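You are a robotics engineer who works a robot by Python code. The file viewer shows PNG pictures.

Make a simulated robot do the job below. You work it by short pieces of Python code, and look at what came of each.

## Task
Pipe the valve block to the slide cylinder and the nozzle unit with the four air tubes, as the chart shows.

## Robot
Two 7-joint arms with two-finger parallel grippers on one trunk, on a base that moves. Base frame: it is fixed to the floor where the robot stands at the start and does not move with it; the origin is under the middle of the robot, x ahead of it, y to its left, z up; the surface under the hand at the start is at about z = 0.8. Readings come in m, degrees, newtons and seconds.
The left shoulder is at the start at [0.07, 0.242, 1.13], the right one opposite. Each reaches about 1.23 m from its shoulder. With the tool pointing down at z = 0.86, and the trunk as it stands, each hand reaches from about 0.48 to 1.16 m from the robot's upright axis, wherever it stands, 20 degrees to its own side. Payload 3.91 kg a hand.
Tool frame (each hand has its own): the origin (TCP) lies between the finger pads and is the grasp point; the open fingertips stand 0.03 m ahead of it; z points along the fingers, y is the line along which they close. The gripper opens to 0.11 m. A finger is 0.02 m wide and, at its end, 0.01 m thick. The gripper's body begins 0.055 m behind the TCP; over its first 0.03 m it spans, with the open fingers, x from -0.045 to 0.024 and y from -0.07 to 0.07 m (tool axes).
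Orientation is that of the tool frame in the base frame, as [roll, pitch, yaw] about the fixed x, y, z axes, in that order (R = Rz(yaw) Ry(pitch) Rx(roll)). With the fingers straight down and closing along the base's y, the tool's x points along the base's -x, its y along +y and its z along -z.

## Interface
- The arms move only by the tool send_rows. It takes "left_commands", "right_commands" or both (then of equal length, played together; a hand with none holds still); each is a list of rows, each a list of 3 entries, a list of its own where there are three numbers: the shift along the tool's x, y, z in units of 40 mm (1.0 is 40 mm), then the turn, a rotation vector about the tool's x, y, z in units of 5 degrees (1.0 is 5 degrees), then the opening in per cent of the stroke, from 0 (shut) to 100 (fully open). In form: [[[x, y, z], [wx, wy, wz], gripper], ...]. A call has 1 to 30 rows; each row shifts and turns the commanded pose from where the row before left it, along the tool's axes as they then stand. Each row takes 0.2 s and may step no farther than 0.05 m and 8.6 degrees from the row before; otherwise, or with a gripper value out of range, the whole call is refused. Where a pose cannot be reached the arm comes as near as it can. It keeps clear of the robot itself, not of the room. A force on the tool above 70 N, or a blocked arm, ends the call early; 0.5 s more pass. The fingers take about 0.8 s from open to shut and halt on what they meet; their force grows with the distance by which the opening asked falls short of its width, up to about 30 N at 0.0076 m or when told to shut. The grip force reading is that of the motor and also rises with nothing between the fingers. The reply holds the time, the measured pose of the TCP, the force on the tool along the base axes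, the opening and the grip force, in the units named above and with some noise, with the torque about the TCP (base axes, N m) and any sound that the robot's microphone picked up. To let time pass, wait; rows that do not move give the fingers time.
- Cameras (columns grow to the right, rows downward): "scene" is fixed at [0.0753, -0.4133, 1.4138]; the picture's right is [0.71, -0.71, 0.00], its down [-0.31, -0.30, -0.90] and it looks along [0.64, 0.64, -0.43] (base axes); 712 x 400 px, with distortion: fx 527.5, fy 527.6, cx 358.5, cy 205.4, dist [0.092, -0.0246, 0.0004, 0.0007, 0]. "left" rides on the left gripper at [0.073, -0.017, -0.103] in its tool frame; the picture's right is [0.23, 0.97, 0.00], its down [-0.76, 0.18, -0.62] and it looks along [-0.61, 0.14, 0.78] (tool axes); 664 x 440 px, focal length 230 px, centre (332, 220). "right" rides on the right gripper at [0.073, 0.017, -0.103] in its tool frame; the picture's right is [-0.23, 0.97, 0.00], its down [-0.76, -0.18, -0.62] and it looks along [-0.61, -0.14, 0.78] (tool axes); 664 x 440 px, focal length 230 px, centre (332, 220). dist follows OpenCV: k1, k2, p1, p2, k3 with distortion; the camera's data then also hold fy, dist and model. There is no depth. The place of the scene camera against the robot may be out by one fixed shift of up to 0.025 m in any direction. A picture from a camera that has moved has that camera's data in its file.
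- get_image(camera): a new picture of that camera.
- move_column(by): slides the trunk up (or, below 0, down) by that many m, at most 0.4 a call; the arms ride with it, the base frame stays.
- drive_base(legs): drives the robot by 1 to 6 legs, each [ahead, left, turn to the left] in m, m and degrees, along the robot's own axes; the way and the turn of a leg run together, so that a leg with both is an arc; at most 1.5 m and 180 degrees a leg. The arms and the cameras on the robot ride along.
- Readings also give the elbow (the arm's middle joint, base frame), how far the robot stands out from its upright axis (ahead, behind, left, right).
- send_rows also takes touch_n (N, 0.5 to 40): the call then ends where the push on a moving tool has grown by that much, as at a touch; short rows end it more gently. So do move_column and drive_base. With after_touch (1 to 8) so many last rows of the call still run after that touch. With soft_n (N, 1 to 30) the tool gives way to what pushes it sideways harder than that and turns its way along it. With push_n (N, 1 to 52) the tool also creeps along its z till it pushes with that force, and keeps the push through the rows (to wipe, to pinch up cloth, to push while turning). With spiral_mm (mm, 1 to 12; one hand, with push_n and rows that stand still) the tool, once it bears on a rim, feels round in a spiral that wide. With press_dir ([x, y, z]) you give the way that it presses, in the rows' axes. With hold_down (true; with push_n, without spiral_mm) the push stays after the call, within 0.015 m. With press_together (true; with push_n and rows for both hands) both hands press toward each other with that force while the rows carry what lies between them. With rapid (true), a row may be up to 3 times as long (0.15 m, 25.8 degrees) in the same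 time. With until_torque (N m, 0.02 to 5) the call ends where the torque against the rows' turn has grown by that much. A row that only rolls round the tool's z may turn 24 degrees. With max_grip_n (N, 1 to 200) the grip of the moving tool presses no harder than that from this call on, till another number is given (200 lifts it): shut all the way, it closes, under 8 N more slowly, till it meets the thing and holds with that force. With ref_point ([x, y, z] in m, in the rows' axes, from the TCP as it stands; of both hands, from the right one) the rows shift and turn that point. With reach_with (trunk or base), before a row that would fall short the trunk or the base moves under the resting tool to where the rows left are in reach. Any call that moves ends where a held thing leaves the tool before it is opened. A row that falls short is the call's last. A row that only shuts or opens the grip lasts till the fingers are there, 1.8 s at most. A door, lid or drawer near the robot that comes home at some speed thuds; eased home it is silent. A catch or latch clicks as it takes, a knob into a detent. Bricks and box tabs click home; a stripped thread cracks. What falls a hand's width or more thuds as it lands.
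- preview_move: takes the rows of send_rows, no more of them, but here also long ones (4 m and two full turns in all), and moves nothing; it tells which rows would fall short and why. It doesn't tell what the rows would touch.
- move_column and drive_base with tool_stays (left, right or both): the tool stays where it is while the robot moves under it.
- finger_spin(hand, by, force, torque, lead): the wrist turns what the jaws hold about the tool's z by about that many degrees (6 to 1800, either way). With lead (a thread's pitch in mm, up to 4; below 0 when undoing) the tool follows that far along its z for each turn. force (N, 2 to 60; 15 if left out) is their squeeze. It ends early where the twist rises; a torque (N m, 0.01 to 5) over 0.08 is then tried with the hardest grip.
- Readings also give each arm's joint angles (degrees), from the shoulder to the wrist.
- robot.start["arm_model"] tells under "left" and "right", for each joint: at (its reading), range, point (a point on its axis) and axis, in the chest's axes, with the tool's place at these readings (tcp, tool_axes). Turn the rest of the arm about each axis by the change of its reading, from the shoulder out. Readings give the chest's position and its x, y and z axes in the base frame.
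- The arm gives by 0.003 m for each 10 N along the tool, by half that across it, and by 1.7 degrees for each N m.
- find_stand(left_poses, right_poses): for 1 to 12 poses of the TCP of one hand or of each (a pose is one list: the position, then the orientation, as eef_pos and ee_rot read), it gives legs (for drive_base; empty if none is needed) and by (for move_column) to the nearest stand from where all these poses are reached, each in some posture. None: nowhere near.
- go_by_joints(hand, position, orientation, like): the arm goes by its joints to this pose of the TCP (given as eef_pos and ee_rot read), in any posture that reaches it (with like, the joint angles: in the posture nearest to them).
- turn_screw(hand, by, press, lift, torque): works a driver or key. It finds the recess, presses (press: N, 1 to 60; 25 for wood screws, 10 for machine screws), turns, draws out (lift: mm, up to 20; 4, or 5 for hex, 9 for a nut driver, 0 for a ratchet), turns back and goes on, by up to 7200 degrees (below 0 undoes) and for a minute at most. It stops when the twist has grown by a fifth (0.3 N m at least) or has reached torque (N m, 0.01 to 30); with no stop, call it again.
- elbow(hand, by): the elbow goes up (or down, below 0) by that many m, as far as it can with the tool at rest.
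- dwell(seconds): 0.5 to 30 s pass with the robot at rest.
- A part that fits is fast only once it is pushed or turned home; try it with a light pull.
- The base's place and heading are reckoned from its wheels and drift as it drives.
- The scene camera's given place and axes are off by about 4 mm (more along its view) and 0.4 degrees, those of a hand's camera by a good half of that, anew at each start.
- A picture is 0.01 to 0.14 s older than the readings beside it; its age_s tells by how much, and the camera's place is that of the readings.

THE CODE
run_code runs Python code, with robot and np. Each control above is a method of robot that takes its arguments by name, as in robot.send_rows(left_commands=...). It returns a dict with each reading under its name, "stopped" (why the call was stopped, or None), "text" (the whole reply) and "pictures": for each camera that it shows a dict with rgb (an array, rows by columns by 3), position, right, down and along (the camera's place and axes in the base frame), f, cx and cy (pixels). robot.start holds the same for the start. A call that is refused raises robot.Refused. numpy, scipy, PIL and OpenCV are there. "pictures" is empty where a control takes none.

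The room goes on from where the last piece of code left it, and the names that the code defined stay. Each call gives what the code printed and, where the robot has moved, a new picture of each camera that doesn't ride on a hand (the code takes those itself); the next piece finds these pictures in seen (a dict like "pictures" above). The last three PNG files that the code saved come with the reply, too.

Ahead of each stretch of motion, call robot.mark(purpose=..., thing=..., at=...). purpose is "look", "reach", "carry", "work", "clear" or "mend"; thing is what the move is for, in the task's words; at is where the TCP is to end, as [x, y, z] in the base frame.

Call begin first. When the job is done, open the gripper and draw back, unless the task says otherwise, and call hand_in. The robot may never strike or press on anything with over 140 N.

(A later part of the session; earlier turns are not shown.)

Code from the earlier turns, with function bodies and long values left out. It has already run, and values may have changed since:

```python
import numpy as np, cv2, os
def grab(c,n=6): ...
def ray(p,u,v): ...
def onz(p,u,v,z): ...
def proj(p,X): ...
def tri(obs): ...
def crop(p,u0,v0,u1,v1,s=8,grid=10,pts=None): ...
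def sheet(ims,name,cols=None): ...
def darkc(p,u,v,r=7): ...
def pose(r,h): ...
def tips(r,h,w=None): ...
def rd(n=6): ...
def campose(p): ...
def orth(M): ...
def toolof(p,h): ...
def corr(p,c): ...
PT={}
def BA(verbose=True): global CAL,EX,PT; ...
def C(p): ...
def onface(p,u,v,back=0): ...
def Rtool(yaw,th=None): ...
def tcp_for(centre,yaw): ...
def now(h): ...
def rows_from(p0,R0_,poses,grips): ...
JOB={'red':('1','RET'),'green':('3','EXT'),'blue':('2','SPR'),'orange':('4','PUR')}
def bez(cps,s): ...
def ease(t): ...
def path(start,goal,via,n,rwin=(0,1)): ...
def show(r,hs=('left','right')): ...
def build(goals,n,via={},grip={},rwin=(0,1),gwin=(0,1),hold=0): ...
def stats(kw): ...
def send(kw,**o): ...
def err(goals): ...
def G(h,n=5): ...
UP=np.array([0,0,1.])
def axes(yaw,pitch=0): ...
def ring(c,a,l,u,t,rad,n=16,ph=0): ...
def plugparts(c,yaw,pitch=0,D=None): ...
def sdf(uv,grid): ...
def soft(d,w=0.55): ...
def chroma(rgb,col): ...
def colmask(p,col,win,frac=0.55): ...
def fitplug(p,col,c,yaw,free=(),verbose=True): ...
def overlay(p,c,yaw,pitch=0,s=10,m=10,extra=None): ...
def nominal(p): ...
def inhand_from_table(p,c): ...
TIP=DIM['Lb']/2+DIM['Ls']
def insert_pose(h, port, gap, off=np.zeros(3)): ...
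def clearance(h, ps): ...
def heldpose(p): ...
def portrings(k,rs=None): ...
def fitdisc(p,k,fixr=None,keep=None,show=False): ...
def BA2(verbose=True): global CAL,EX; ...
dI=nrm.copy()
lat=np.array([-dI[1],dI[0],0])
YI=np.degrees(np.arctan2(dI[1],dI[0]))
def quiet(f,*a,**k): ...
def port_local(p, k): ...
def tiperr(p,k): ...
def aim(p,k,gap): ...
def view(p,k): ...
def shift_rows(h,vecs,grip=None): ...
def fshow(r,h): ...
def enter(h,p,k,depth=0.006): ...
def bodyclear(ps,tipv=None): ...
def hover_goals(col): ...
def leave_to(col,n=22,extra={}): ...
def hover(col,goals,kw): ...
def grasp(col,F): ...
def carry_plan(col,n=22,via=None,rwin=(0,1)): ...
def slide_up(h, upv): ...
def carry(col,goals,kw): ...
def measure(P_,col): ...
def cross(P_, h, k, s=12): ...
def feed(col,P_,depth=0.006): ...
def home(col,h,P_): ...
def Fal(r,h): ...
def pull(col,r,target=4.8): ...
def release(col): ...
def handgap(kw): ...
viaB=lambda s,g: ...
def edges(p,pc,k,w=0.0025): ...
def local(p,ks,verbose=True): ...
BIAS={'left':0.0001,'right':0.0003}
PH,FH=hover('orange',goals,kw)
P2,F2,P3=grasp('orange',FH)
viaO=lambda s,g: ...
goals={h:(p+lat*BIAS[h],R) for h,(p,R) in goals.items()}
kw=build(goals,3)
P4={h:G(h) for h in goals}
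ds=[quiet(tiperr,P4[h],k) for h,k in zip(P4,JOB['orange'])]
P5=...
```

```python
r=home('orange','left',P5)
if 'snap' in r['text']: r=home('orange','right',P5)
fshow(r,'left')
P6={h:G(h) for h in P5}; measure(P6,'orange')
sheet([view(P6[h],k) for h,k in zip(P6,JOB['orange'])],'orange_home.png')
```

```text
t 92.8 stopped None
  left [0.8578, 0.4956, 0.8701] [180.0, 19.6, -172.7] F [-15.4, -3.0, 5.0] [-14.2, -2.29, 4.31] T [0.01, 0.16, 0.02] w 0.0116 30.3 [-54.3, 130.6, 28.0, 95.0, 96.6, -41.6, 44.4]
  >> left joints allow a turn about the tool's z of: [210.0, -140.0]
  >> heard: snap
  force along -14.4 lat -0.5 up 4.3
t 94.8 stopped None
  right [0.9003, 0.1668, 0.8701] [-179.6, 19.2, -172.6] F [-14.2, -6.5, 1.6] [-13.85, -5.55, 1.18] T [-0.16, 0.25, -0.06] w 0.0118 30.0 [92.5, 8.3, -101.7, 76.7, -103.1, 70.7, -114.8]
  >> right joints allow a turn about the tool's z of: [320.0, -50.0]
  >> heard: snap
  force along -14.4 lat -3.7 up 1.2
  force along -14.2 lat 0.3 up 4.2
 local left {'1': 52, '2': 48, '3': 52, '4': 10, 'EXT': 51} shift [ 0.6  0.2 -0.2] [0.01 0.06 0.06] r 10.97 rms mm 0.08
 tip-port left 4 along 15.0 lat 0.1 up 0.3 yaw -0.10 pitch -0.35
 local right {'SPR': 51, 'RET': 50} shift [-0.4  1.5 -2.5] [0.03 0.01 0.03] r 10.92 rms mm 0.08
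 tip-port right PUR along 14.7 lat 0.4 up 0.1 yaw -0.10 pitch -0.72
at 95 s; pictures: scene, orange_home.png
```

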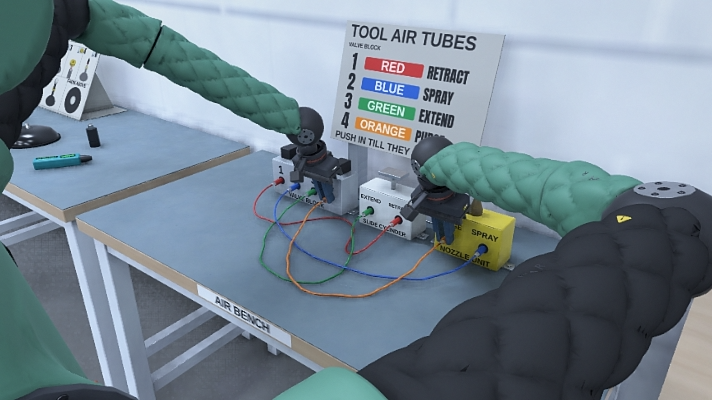

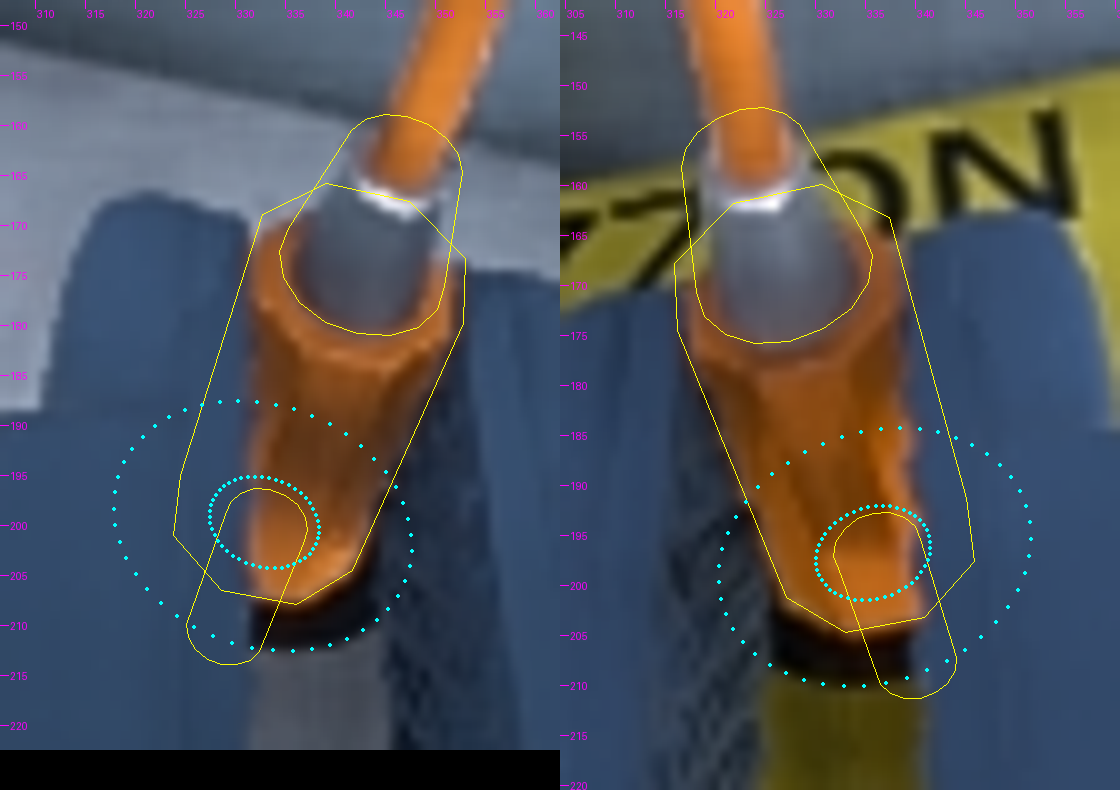

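```python
P7,r=pull('orange',r,5.3)
```

```text
t 96.3 stopped None
  left [0.8575, 0.4956, 0.8697] [-179.9, 20.3, -172.6] F [1.3, -1.1, 2.9] [-0.15, -0.54, 2.94] T [-0.02, -0.09, -0.04] w 0.0116 30.1 [-53.7, 130.4, 27.6, 95.7, 95.5, -41.0, 45.4]
  right [0.8996, 0.1661, 0.8693] [-179.9, 20.2, -172.6] F [5.9, 1.9, 2.1] [4.6, 1.53, 2.1] T [0.05, -0.17, 0.06] w 0.0118 29.8 [92.7, 8.9, -101.8, 78.2, -104.2, 70.1, -113.7]
  >> left joints allow a turn about the tool's z of: [210.0, -140.0]
  >> right joints allow a turn about the tool's z of: [320.0, -50.0]
  force along -0.2 lat -0.5 up 2.9
  force along 4.8 lat 0.9 up 2.1
 local left {'1': 51, '2': 44, '3': 52, '4': 10, 'EXT': 51} shift [-0.6 -0.3 -0.7] [ 0.03 -0.01  0.05] r 10.97 rms mm 0.09
 tip-port left 4 along 15.0 lat 0.1 up 0.4 yaw -0.08 pitch 0.34
 local right {'SPR': 51, 'RET': 51} shift [-0.6  0.1 -1.4] [ 0.02 -0.01  0.02] r 10.93 rms mm 0.07
 tip-port right PUR along 14.7 lat 0.3 up 0.2 yaw 0.18 pitch 0.13
at 96 s; pictures: scene, orange_pull.png
```

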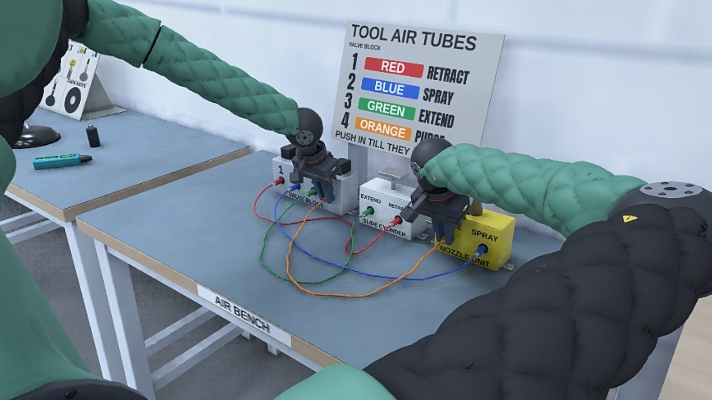

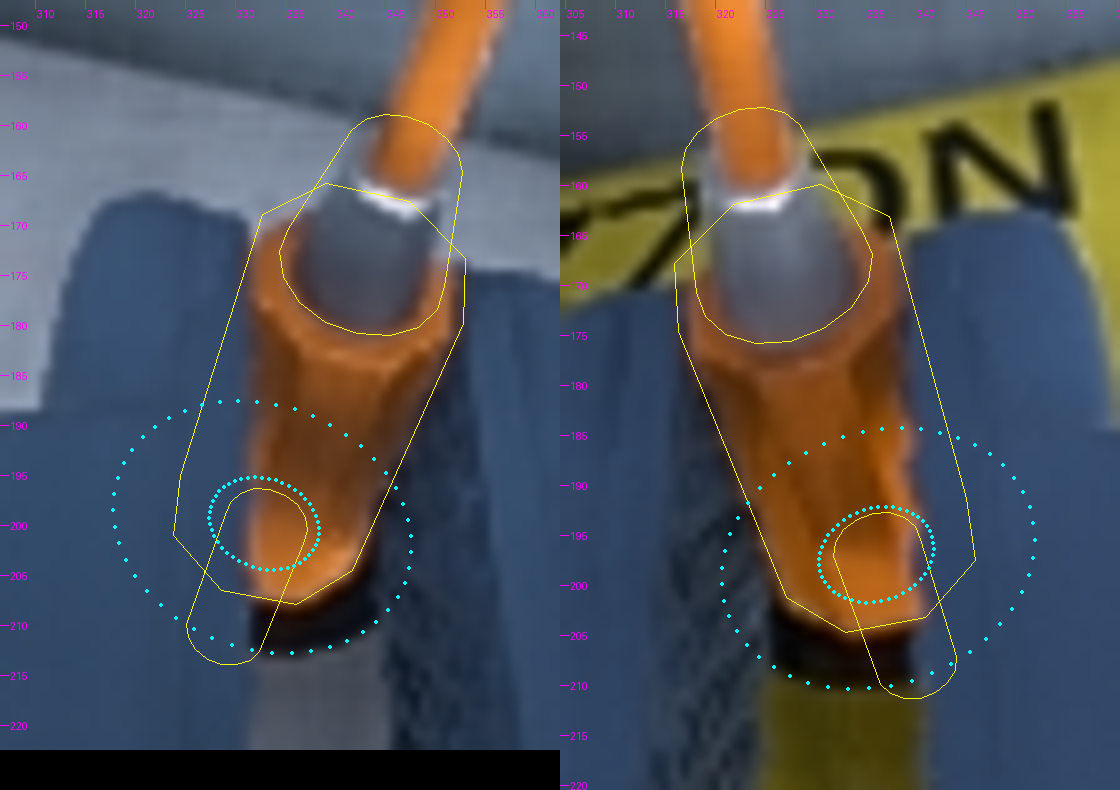

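```python
r=send({'left_commands':shift_rows('left',[-dI*0.0007]+[dI*0]*4)}); fshow(r,'left'); fshow(r,'right')
P7={h:G(h) for h in('left','right')}; measure(P7,'orange')
```

```text
t 97.4 stopped None
  left [0.8574, 0.4955, 0.8696] [-179.9, 20.4, -172.6] F [4.2, 1.5, 3.0] [4.37, 0.68, 2.35] T [0.02, -0.16, 0.0] w 0.0116 29.9 [-53.6, 130.4, 27.4, 95.9, 95.1, -40.9, 45.9]
  >> left joints allow a turn about the tool's z of: [210.0, -140.0]
  force along 4.4 lat 0.1 up 2.4
  force along 6.1 lat 0.9 up 1.8
 local left {'1': 52, '2': 47, '3': 52, '4': 9, 'EXT': 51} shift [ 0.5 -0.4 -0.8] [ 0.03 -0.    0.06] r 10.97 rms mm 0.09
 tip-port left 4 along 15.0 lat 0.1 up 0.4 yaw -0.01 pitch 0.60
 local right {'SPR': 51, 'RET': 50} shift [-0.6  0.1 -1.4] [ 0.02 -0.01  0.02] r 10.93 rms mm 0.07
 tip-port right PUR along 14.7 lat 0.2 up 0.2 yaw 0.16 pitch 0.18
at 97 s; pictures: scene
```

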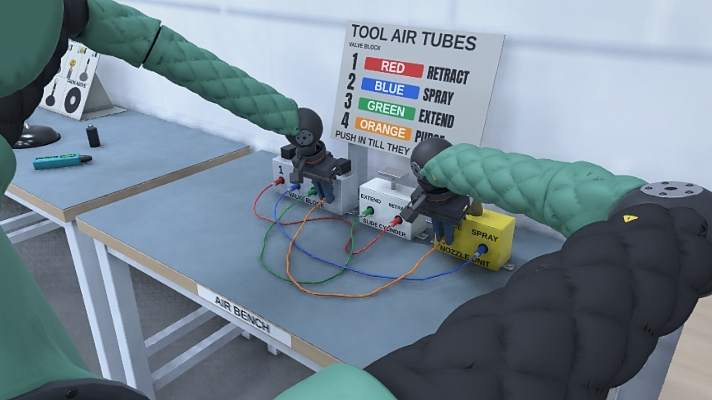

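```python
Q=release('orange')
local(Q['left'],['1','2','3','4','EXT']); local(Q['right'],['SPR','PUR','RET'])
def seatview(p,k,s=8):
    c=port_local(p,k)-dI*(TIP-0.0152)
    return overlay(p,c,YI,0,s=s,m=5,extra=portrings(k,(0.0109,))+port_local(p,k)-PT[k])
sheet([seatview(Q['left'],k) for k in('1','2','3','4')]+[seatview(Q['left'],'EXT',6)]+[seatview(Q['right'],k,6) for k in('RET','PUR','SPR')],'seat.png',4)
```

```text
t 99.7 stopped None
  left [0.8578, 0.4965, 0.8692] [-179.9, 20.4, -172.6] F [0.5, 0.2, -0.4] [0.27, 0.13, -0.02] T [0.01, -0.03, 0.0] w 0.0329 0.1 [-53.7, 130.4, 27.6, 95.8, 95.3, -40.9, 45.7]
  right [0.8999, 0.1659, 0.8715] [-179.4, 19.6, -172.4] F [-0.3, 0.8, 0.5] [0.37, 0.32, -0.23] T [0.0, 0.01, -0.01] w 0.0328 0.0 [92.8, 8.8, -101.8, 78.0, -103.7, 70.6, -114.1]
  >> left joints allow a turn about the tool's z of: [210.0, -140.0]
  >> right joints allow a turn about the tool's z of: [320.0, -50.0]
 local left {'1': 51, '2': 42, '3': 32, '4': 48, 'EXT': 51} shift [ 0.5 -0.5 -0.9] [0.02 0.01 0.06] r 10.98 rms mm 0.09
 local right {'SPR': 51, 'PUR': 47, 'RET': 51} shift [ 0.9  0.6 -0.5] [0.02 0.03 0.01] r 10.96 rms mm 0.08
at 100 s; pictures: scene, orange_rel.png
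```

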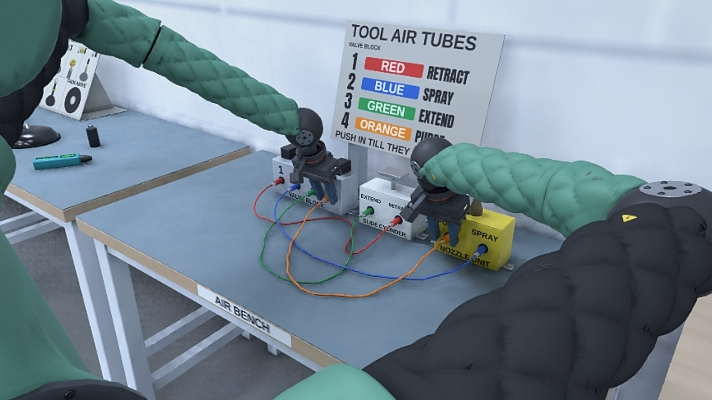

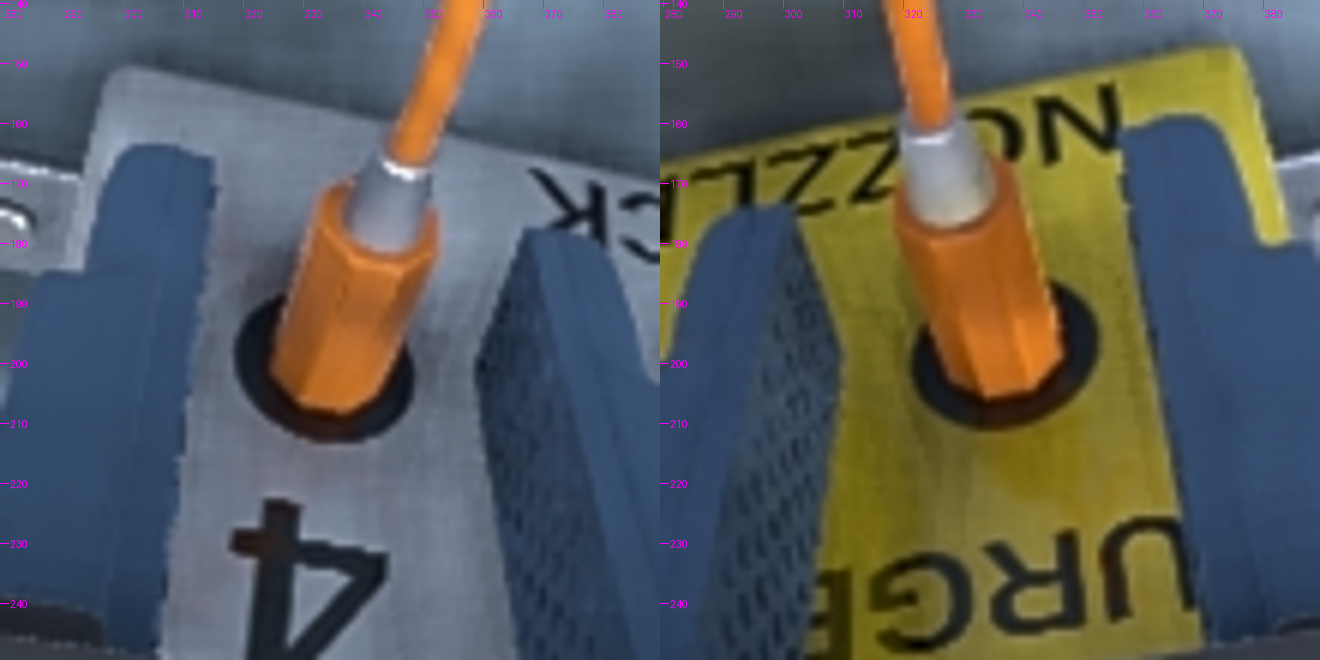

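View /workdir/runs/start0/seat.png

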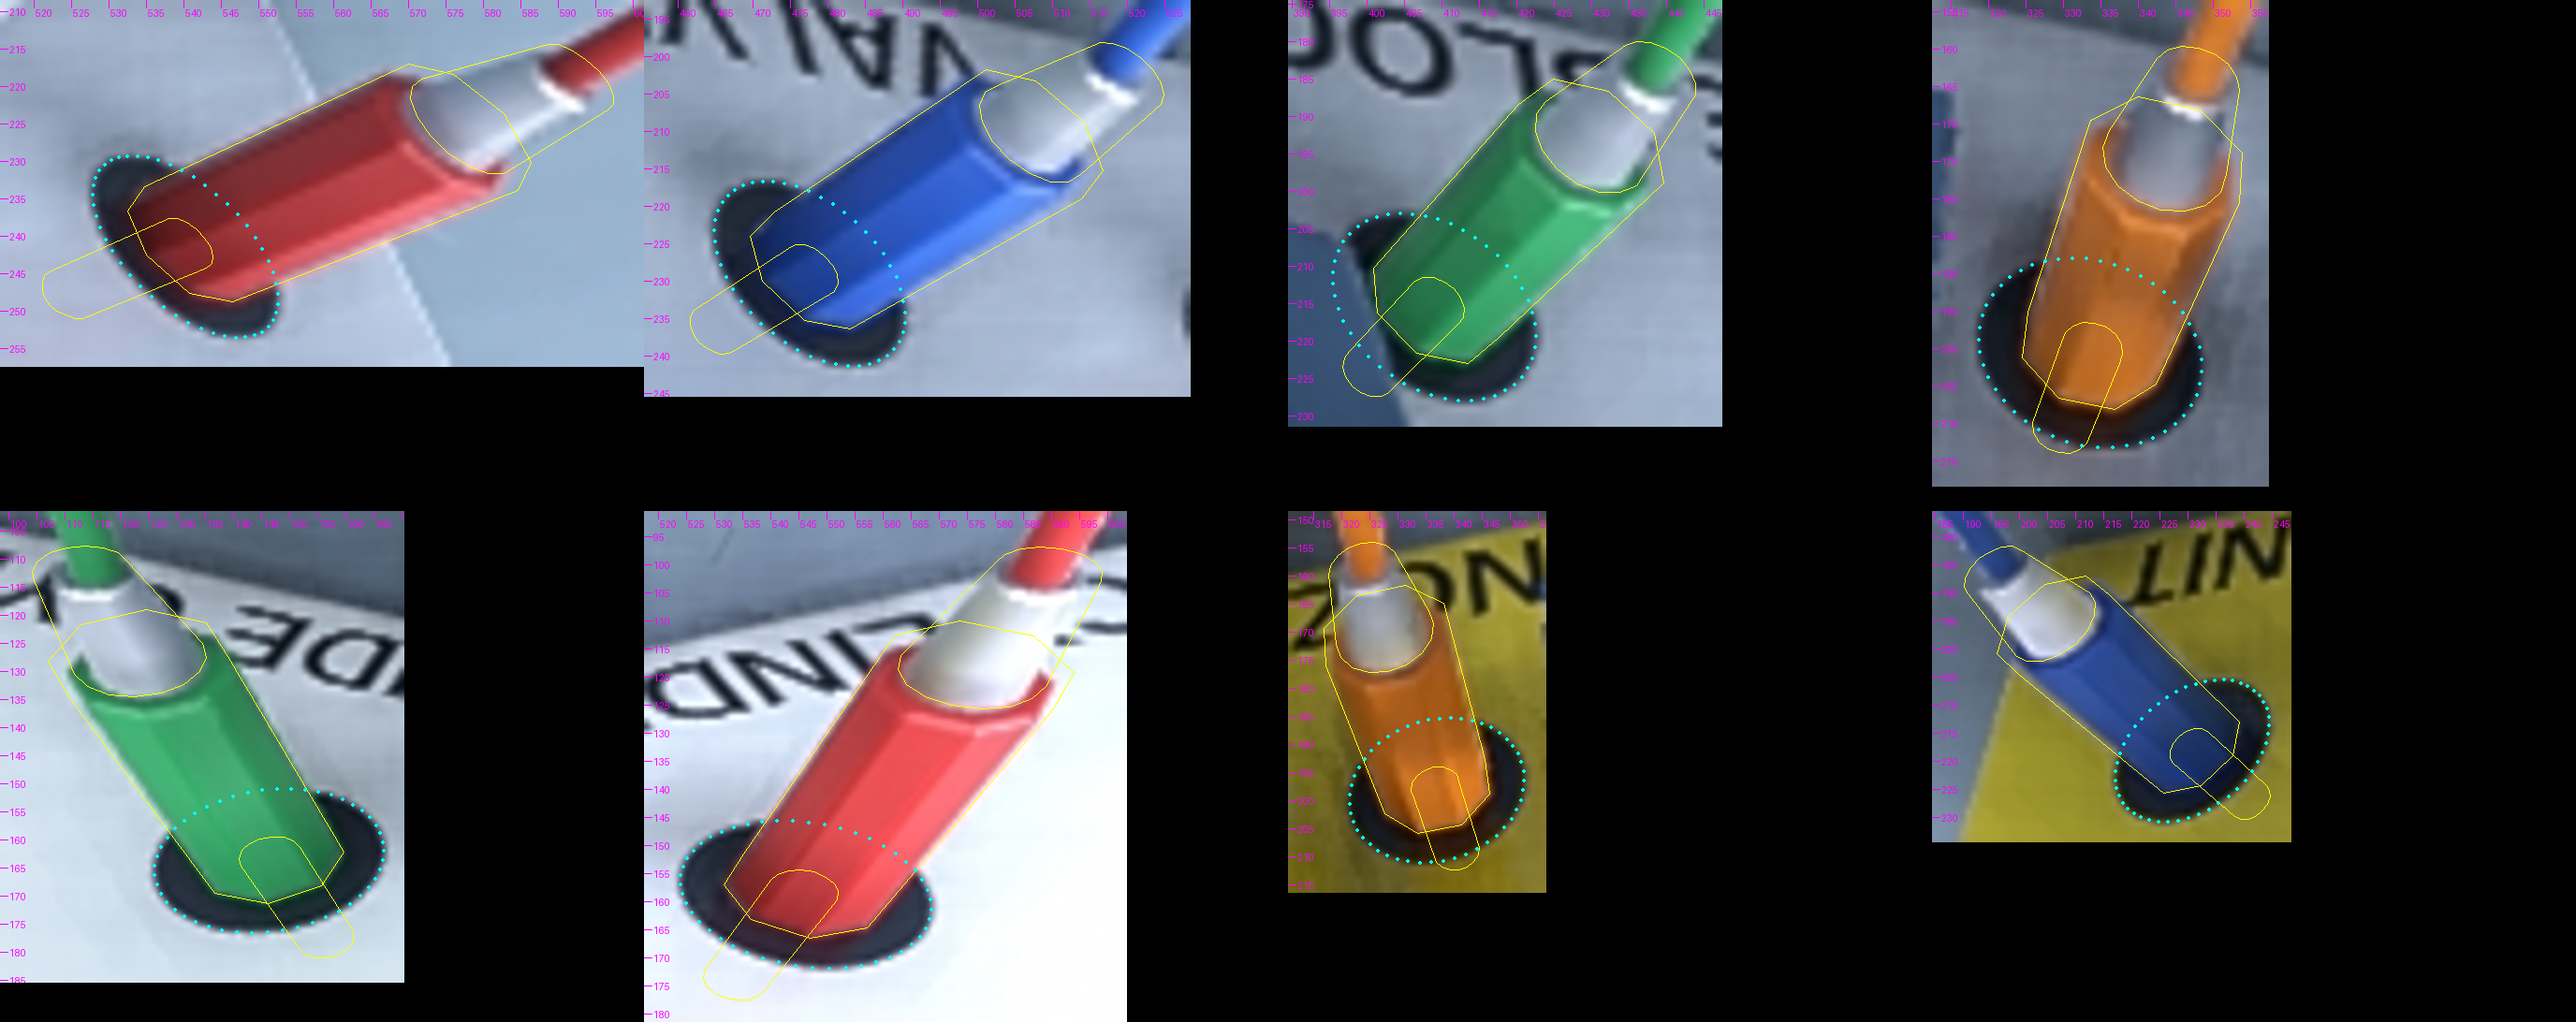

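```python
s={h:now(h) for h in('left','right')}
goals={'left':(s['left'][0]+UP*0.17-dI*0.15+lat*0.05,s['left'][1]),'right':(s['right'][0]+UP*0.17-dI*0.15-lat*0.12,s['right'][1])}
via={h:[s[h][0]+UP*0.07-dI*0.035,s[h][0]+UP*0.13-dI*0.08] for h in s}
kw=build(goals,12,via,{'left':100,'right':100},gwin=(0.4,1)); stats(kw); print(robot.preview_move(**kw)['text'])
robot.mark(purpose='clear',thing='hands clear of the tubes',at=list(map(float,goals['left'][0])))
r=send(kw)
Sn=G('scene',8); crop(Sn,220,110,560,330,4,0).save('final.png')
Q={h:G(h) for h in s}; sheet([crop(Q[h],0,0,664,280,2,0).rotate(180) for h in Q],'finalh.png',1)
```

```text
left_commands 12 max step 27.2 mm 0.0 deg
right_commands 12 max step 31.2 mm 0.0 deg
every row is in reach
t 102.6 stopped None
  left [0.7031, 0.5248, 1.0399] [-180.0, 20.0, -173.0] F [-0.2, 0.1, -0.5] None T [-0.04, -0.01, 0.01] w 0.1098 0.0 [-21.8, 114.1, 18.6, 114.3, 94.4, -60.9, 42.8]
  right [0.7646, 0.0278, 1.0381] [-179.6, 19.6, -172.3] F [0.3, 0.2, 0.3] None T [0.0, 0.03, 0.0] w 0.1098 0.1 [104.5, 28.0, -96.8, 106.9, -96.9, 80.1, -107.7]
  >> left joints allow a turn about the tool's z of: [210.0, -130.0]
  >> right joints allow a turn about the tool's z of: [280.0, -60.0]
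at 103 s; pictures: scene, final.png, finalh.png
```

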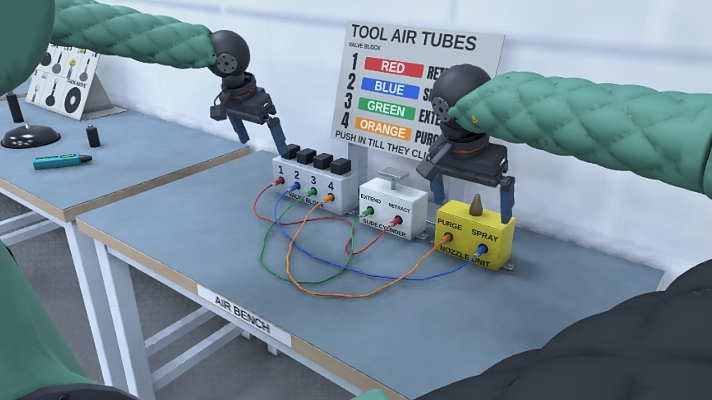

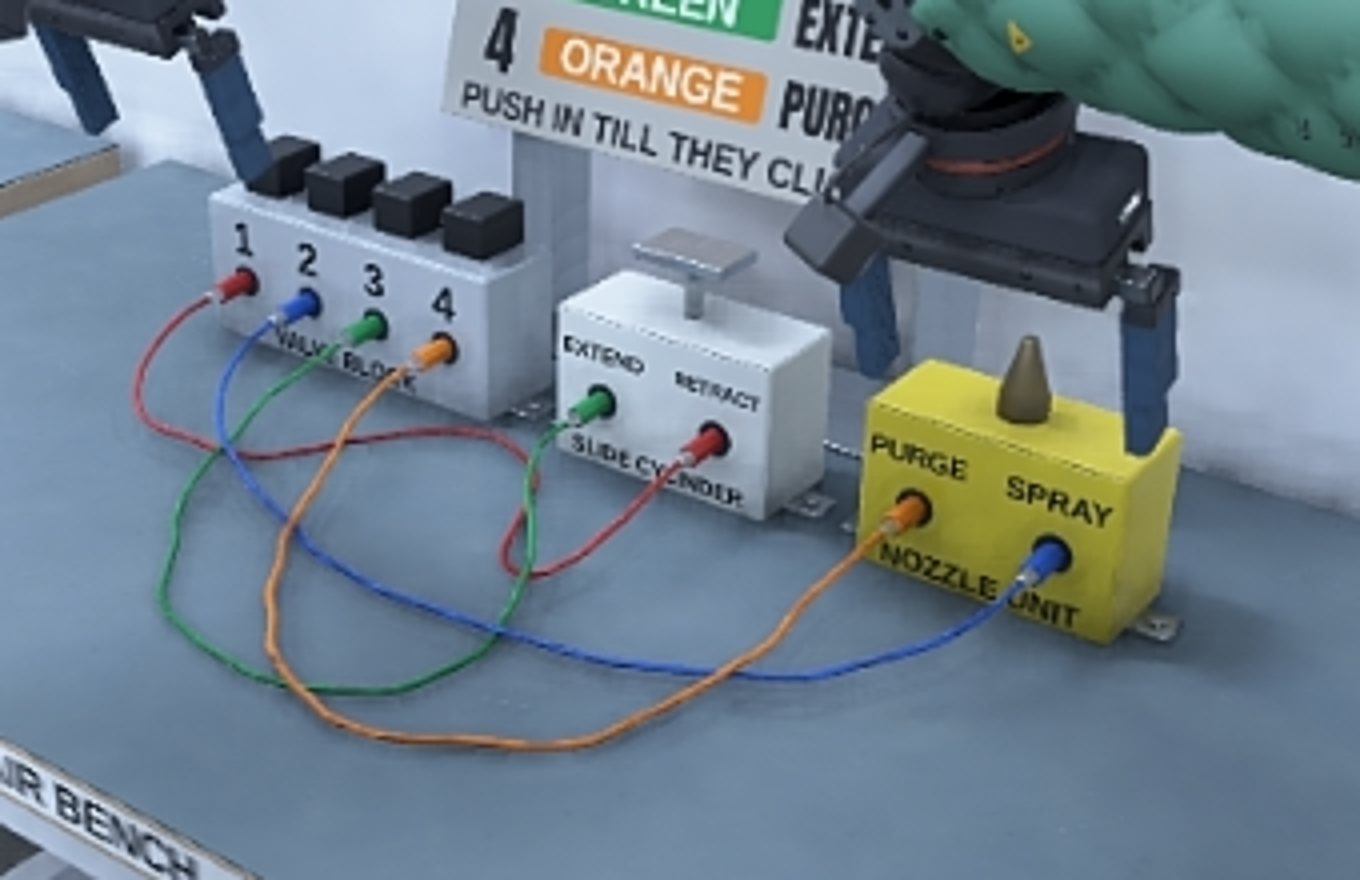

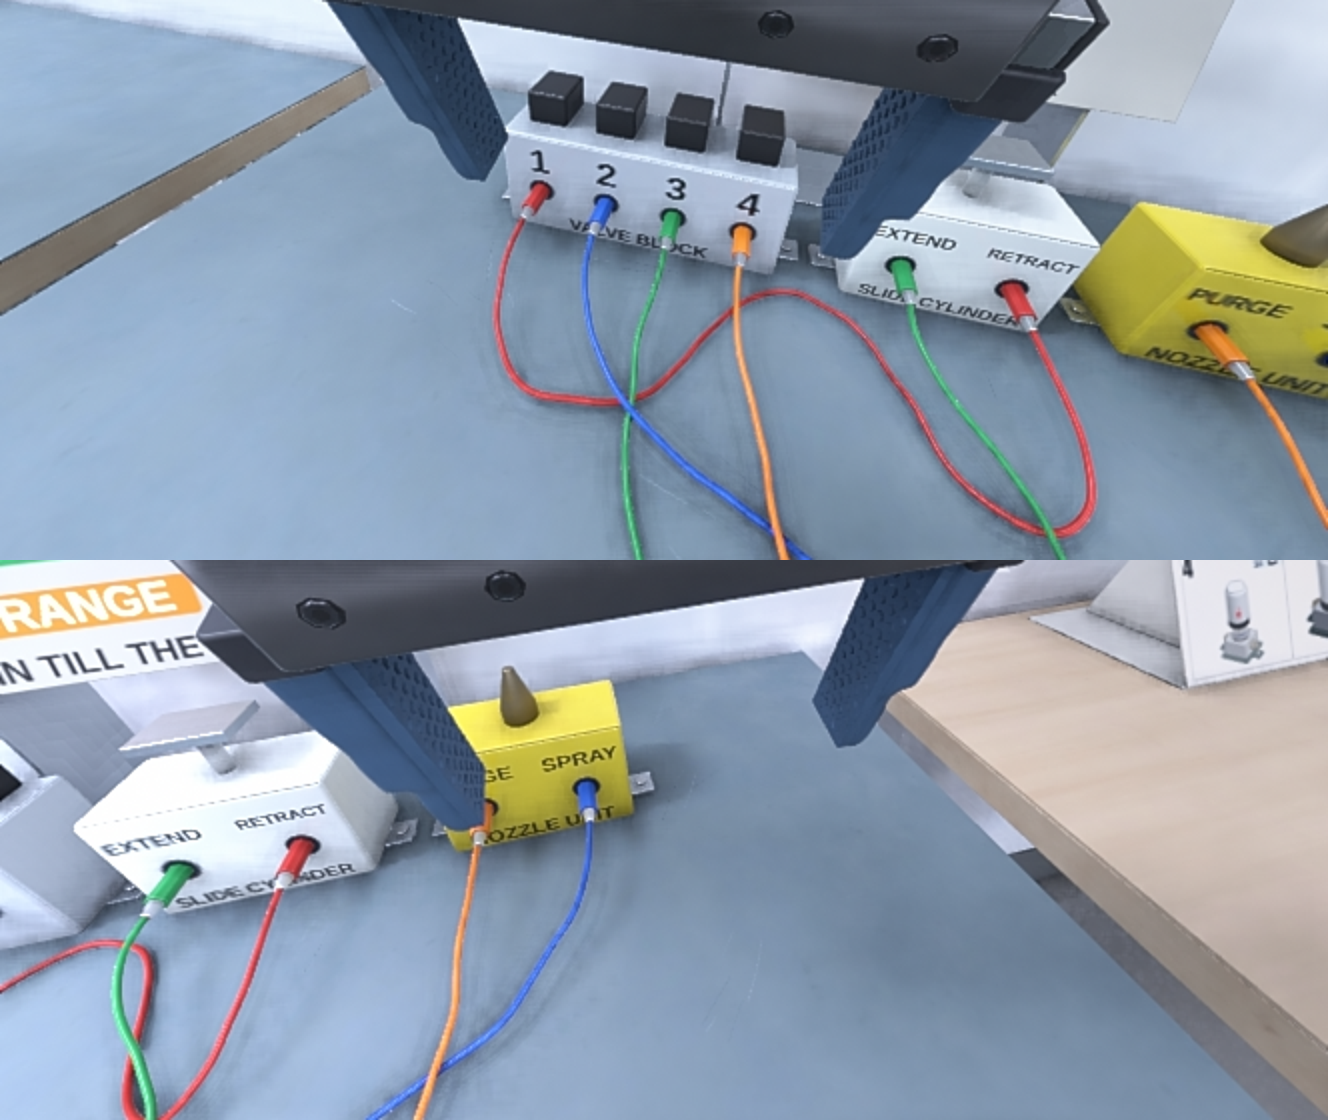

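Request:
hand_in()

```text
Handed in.
```

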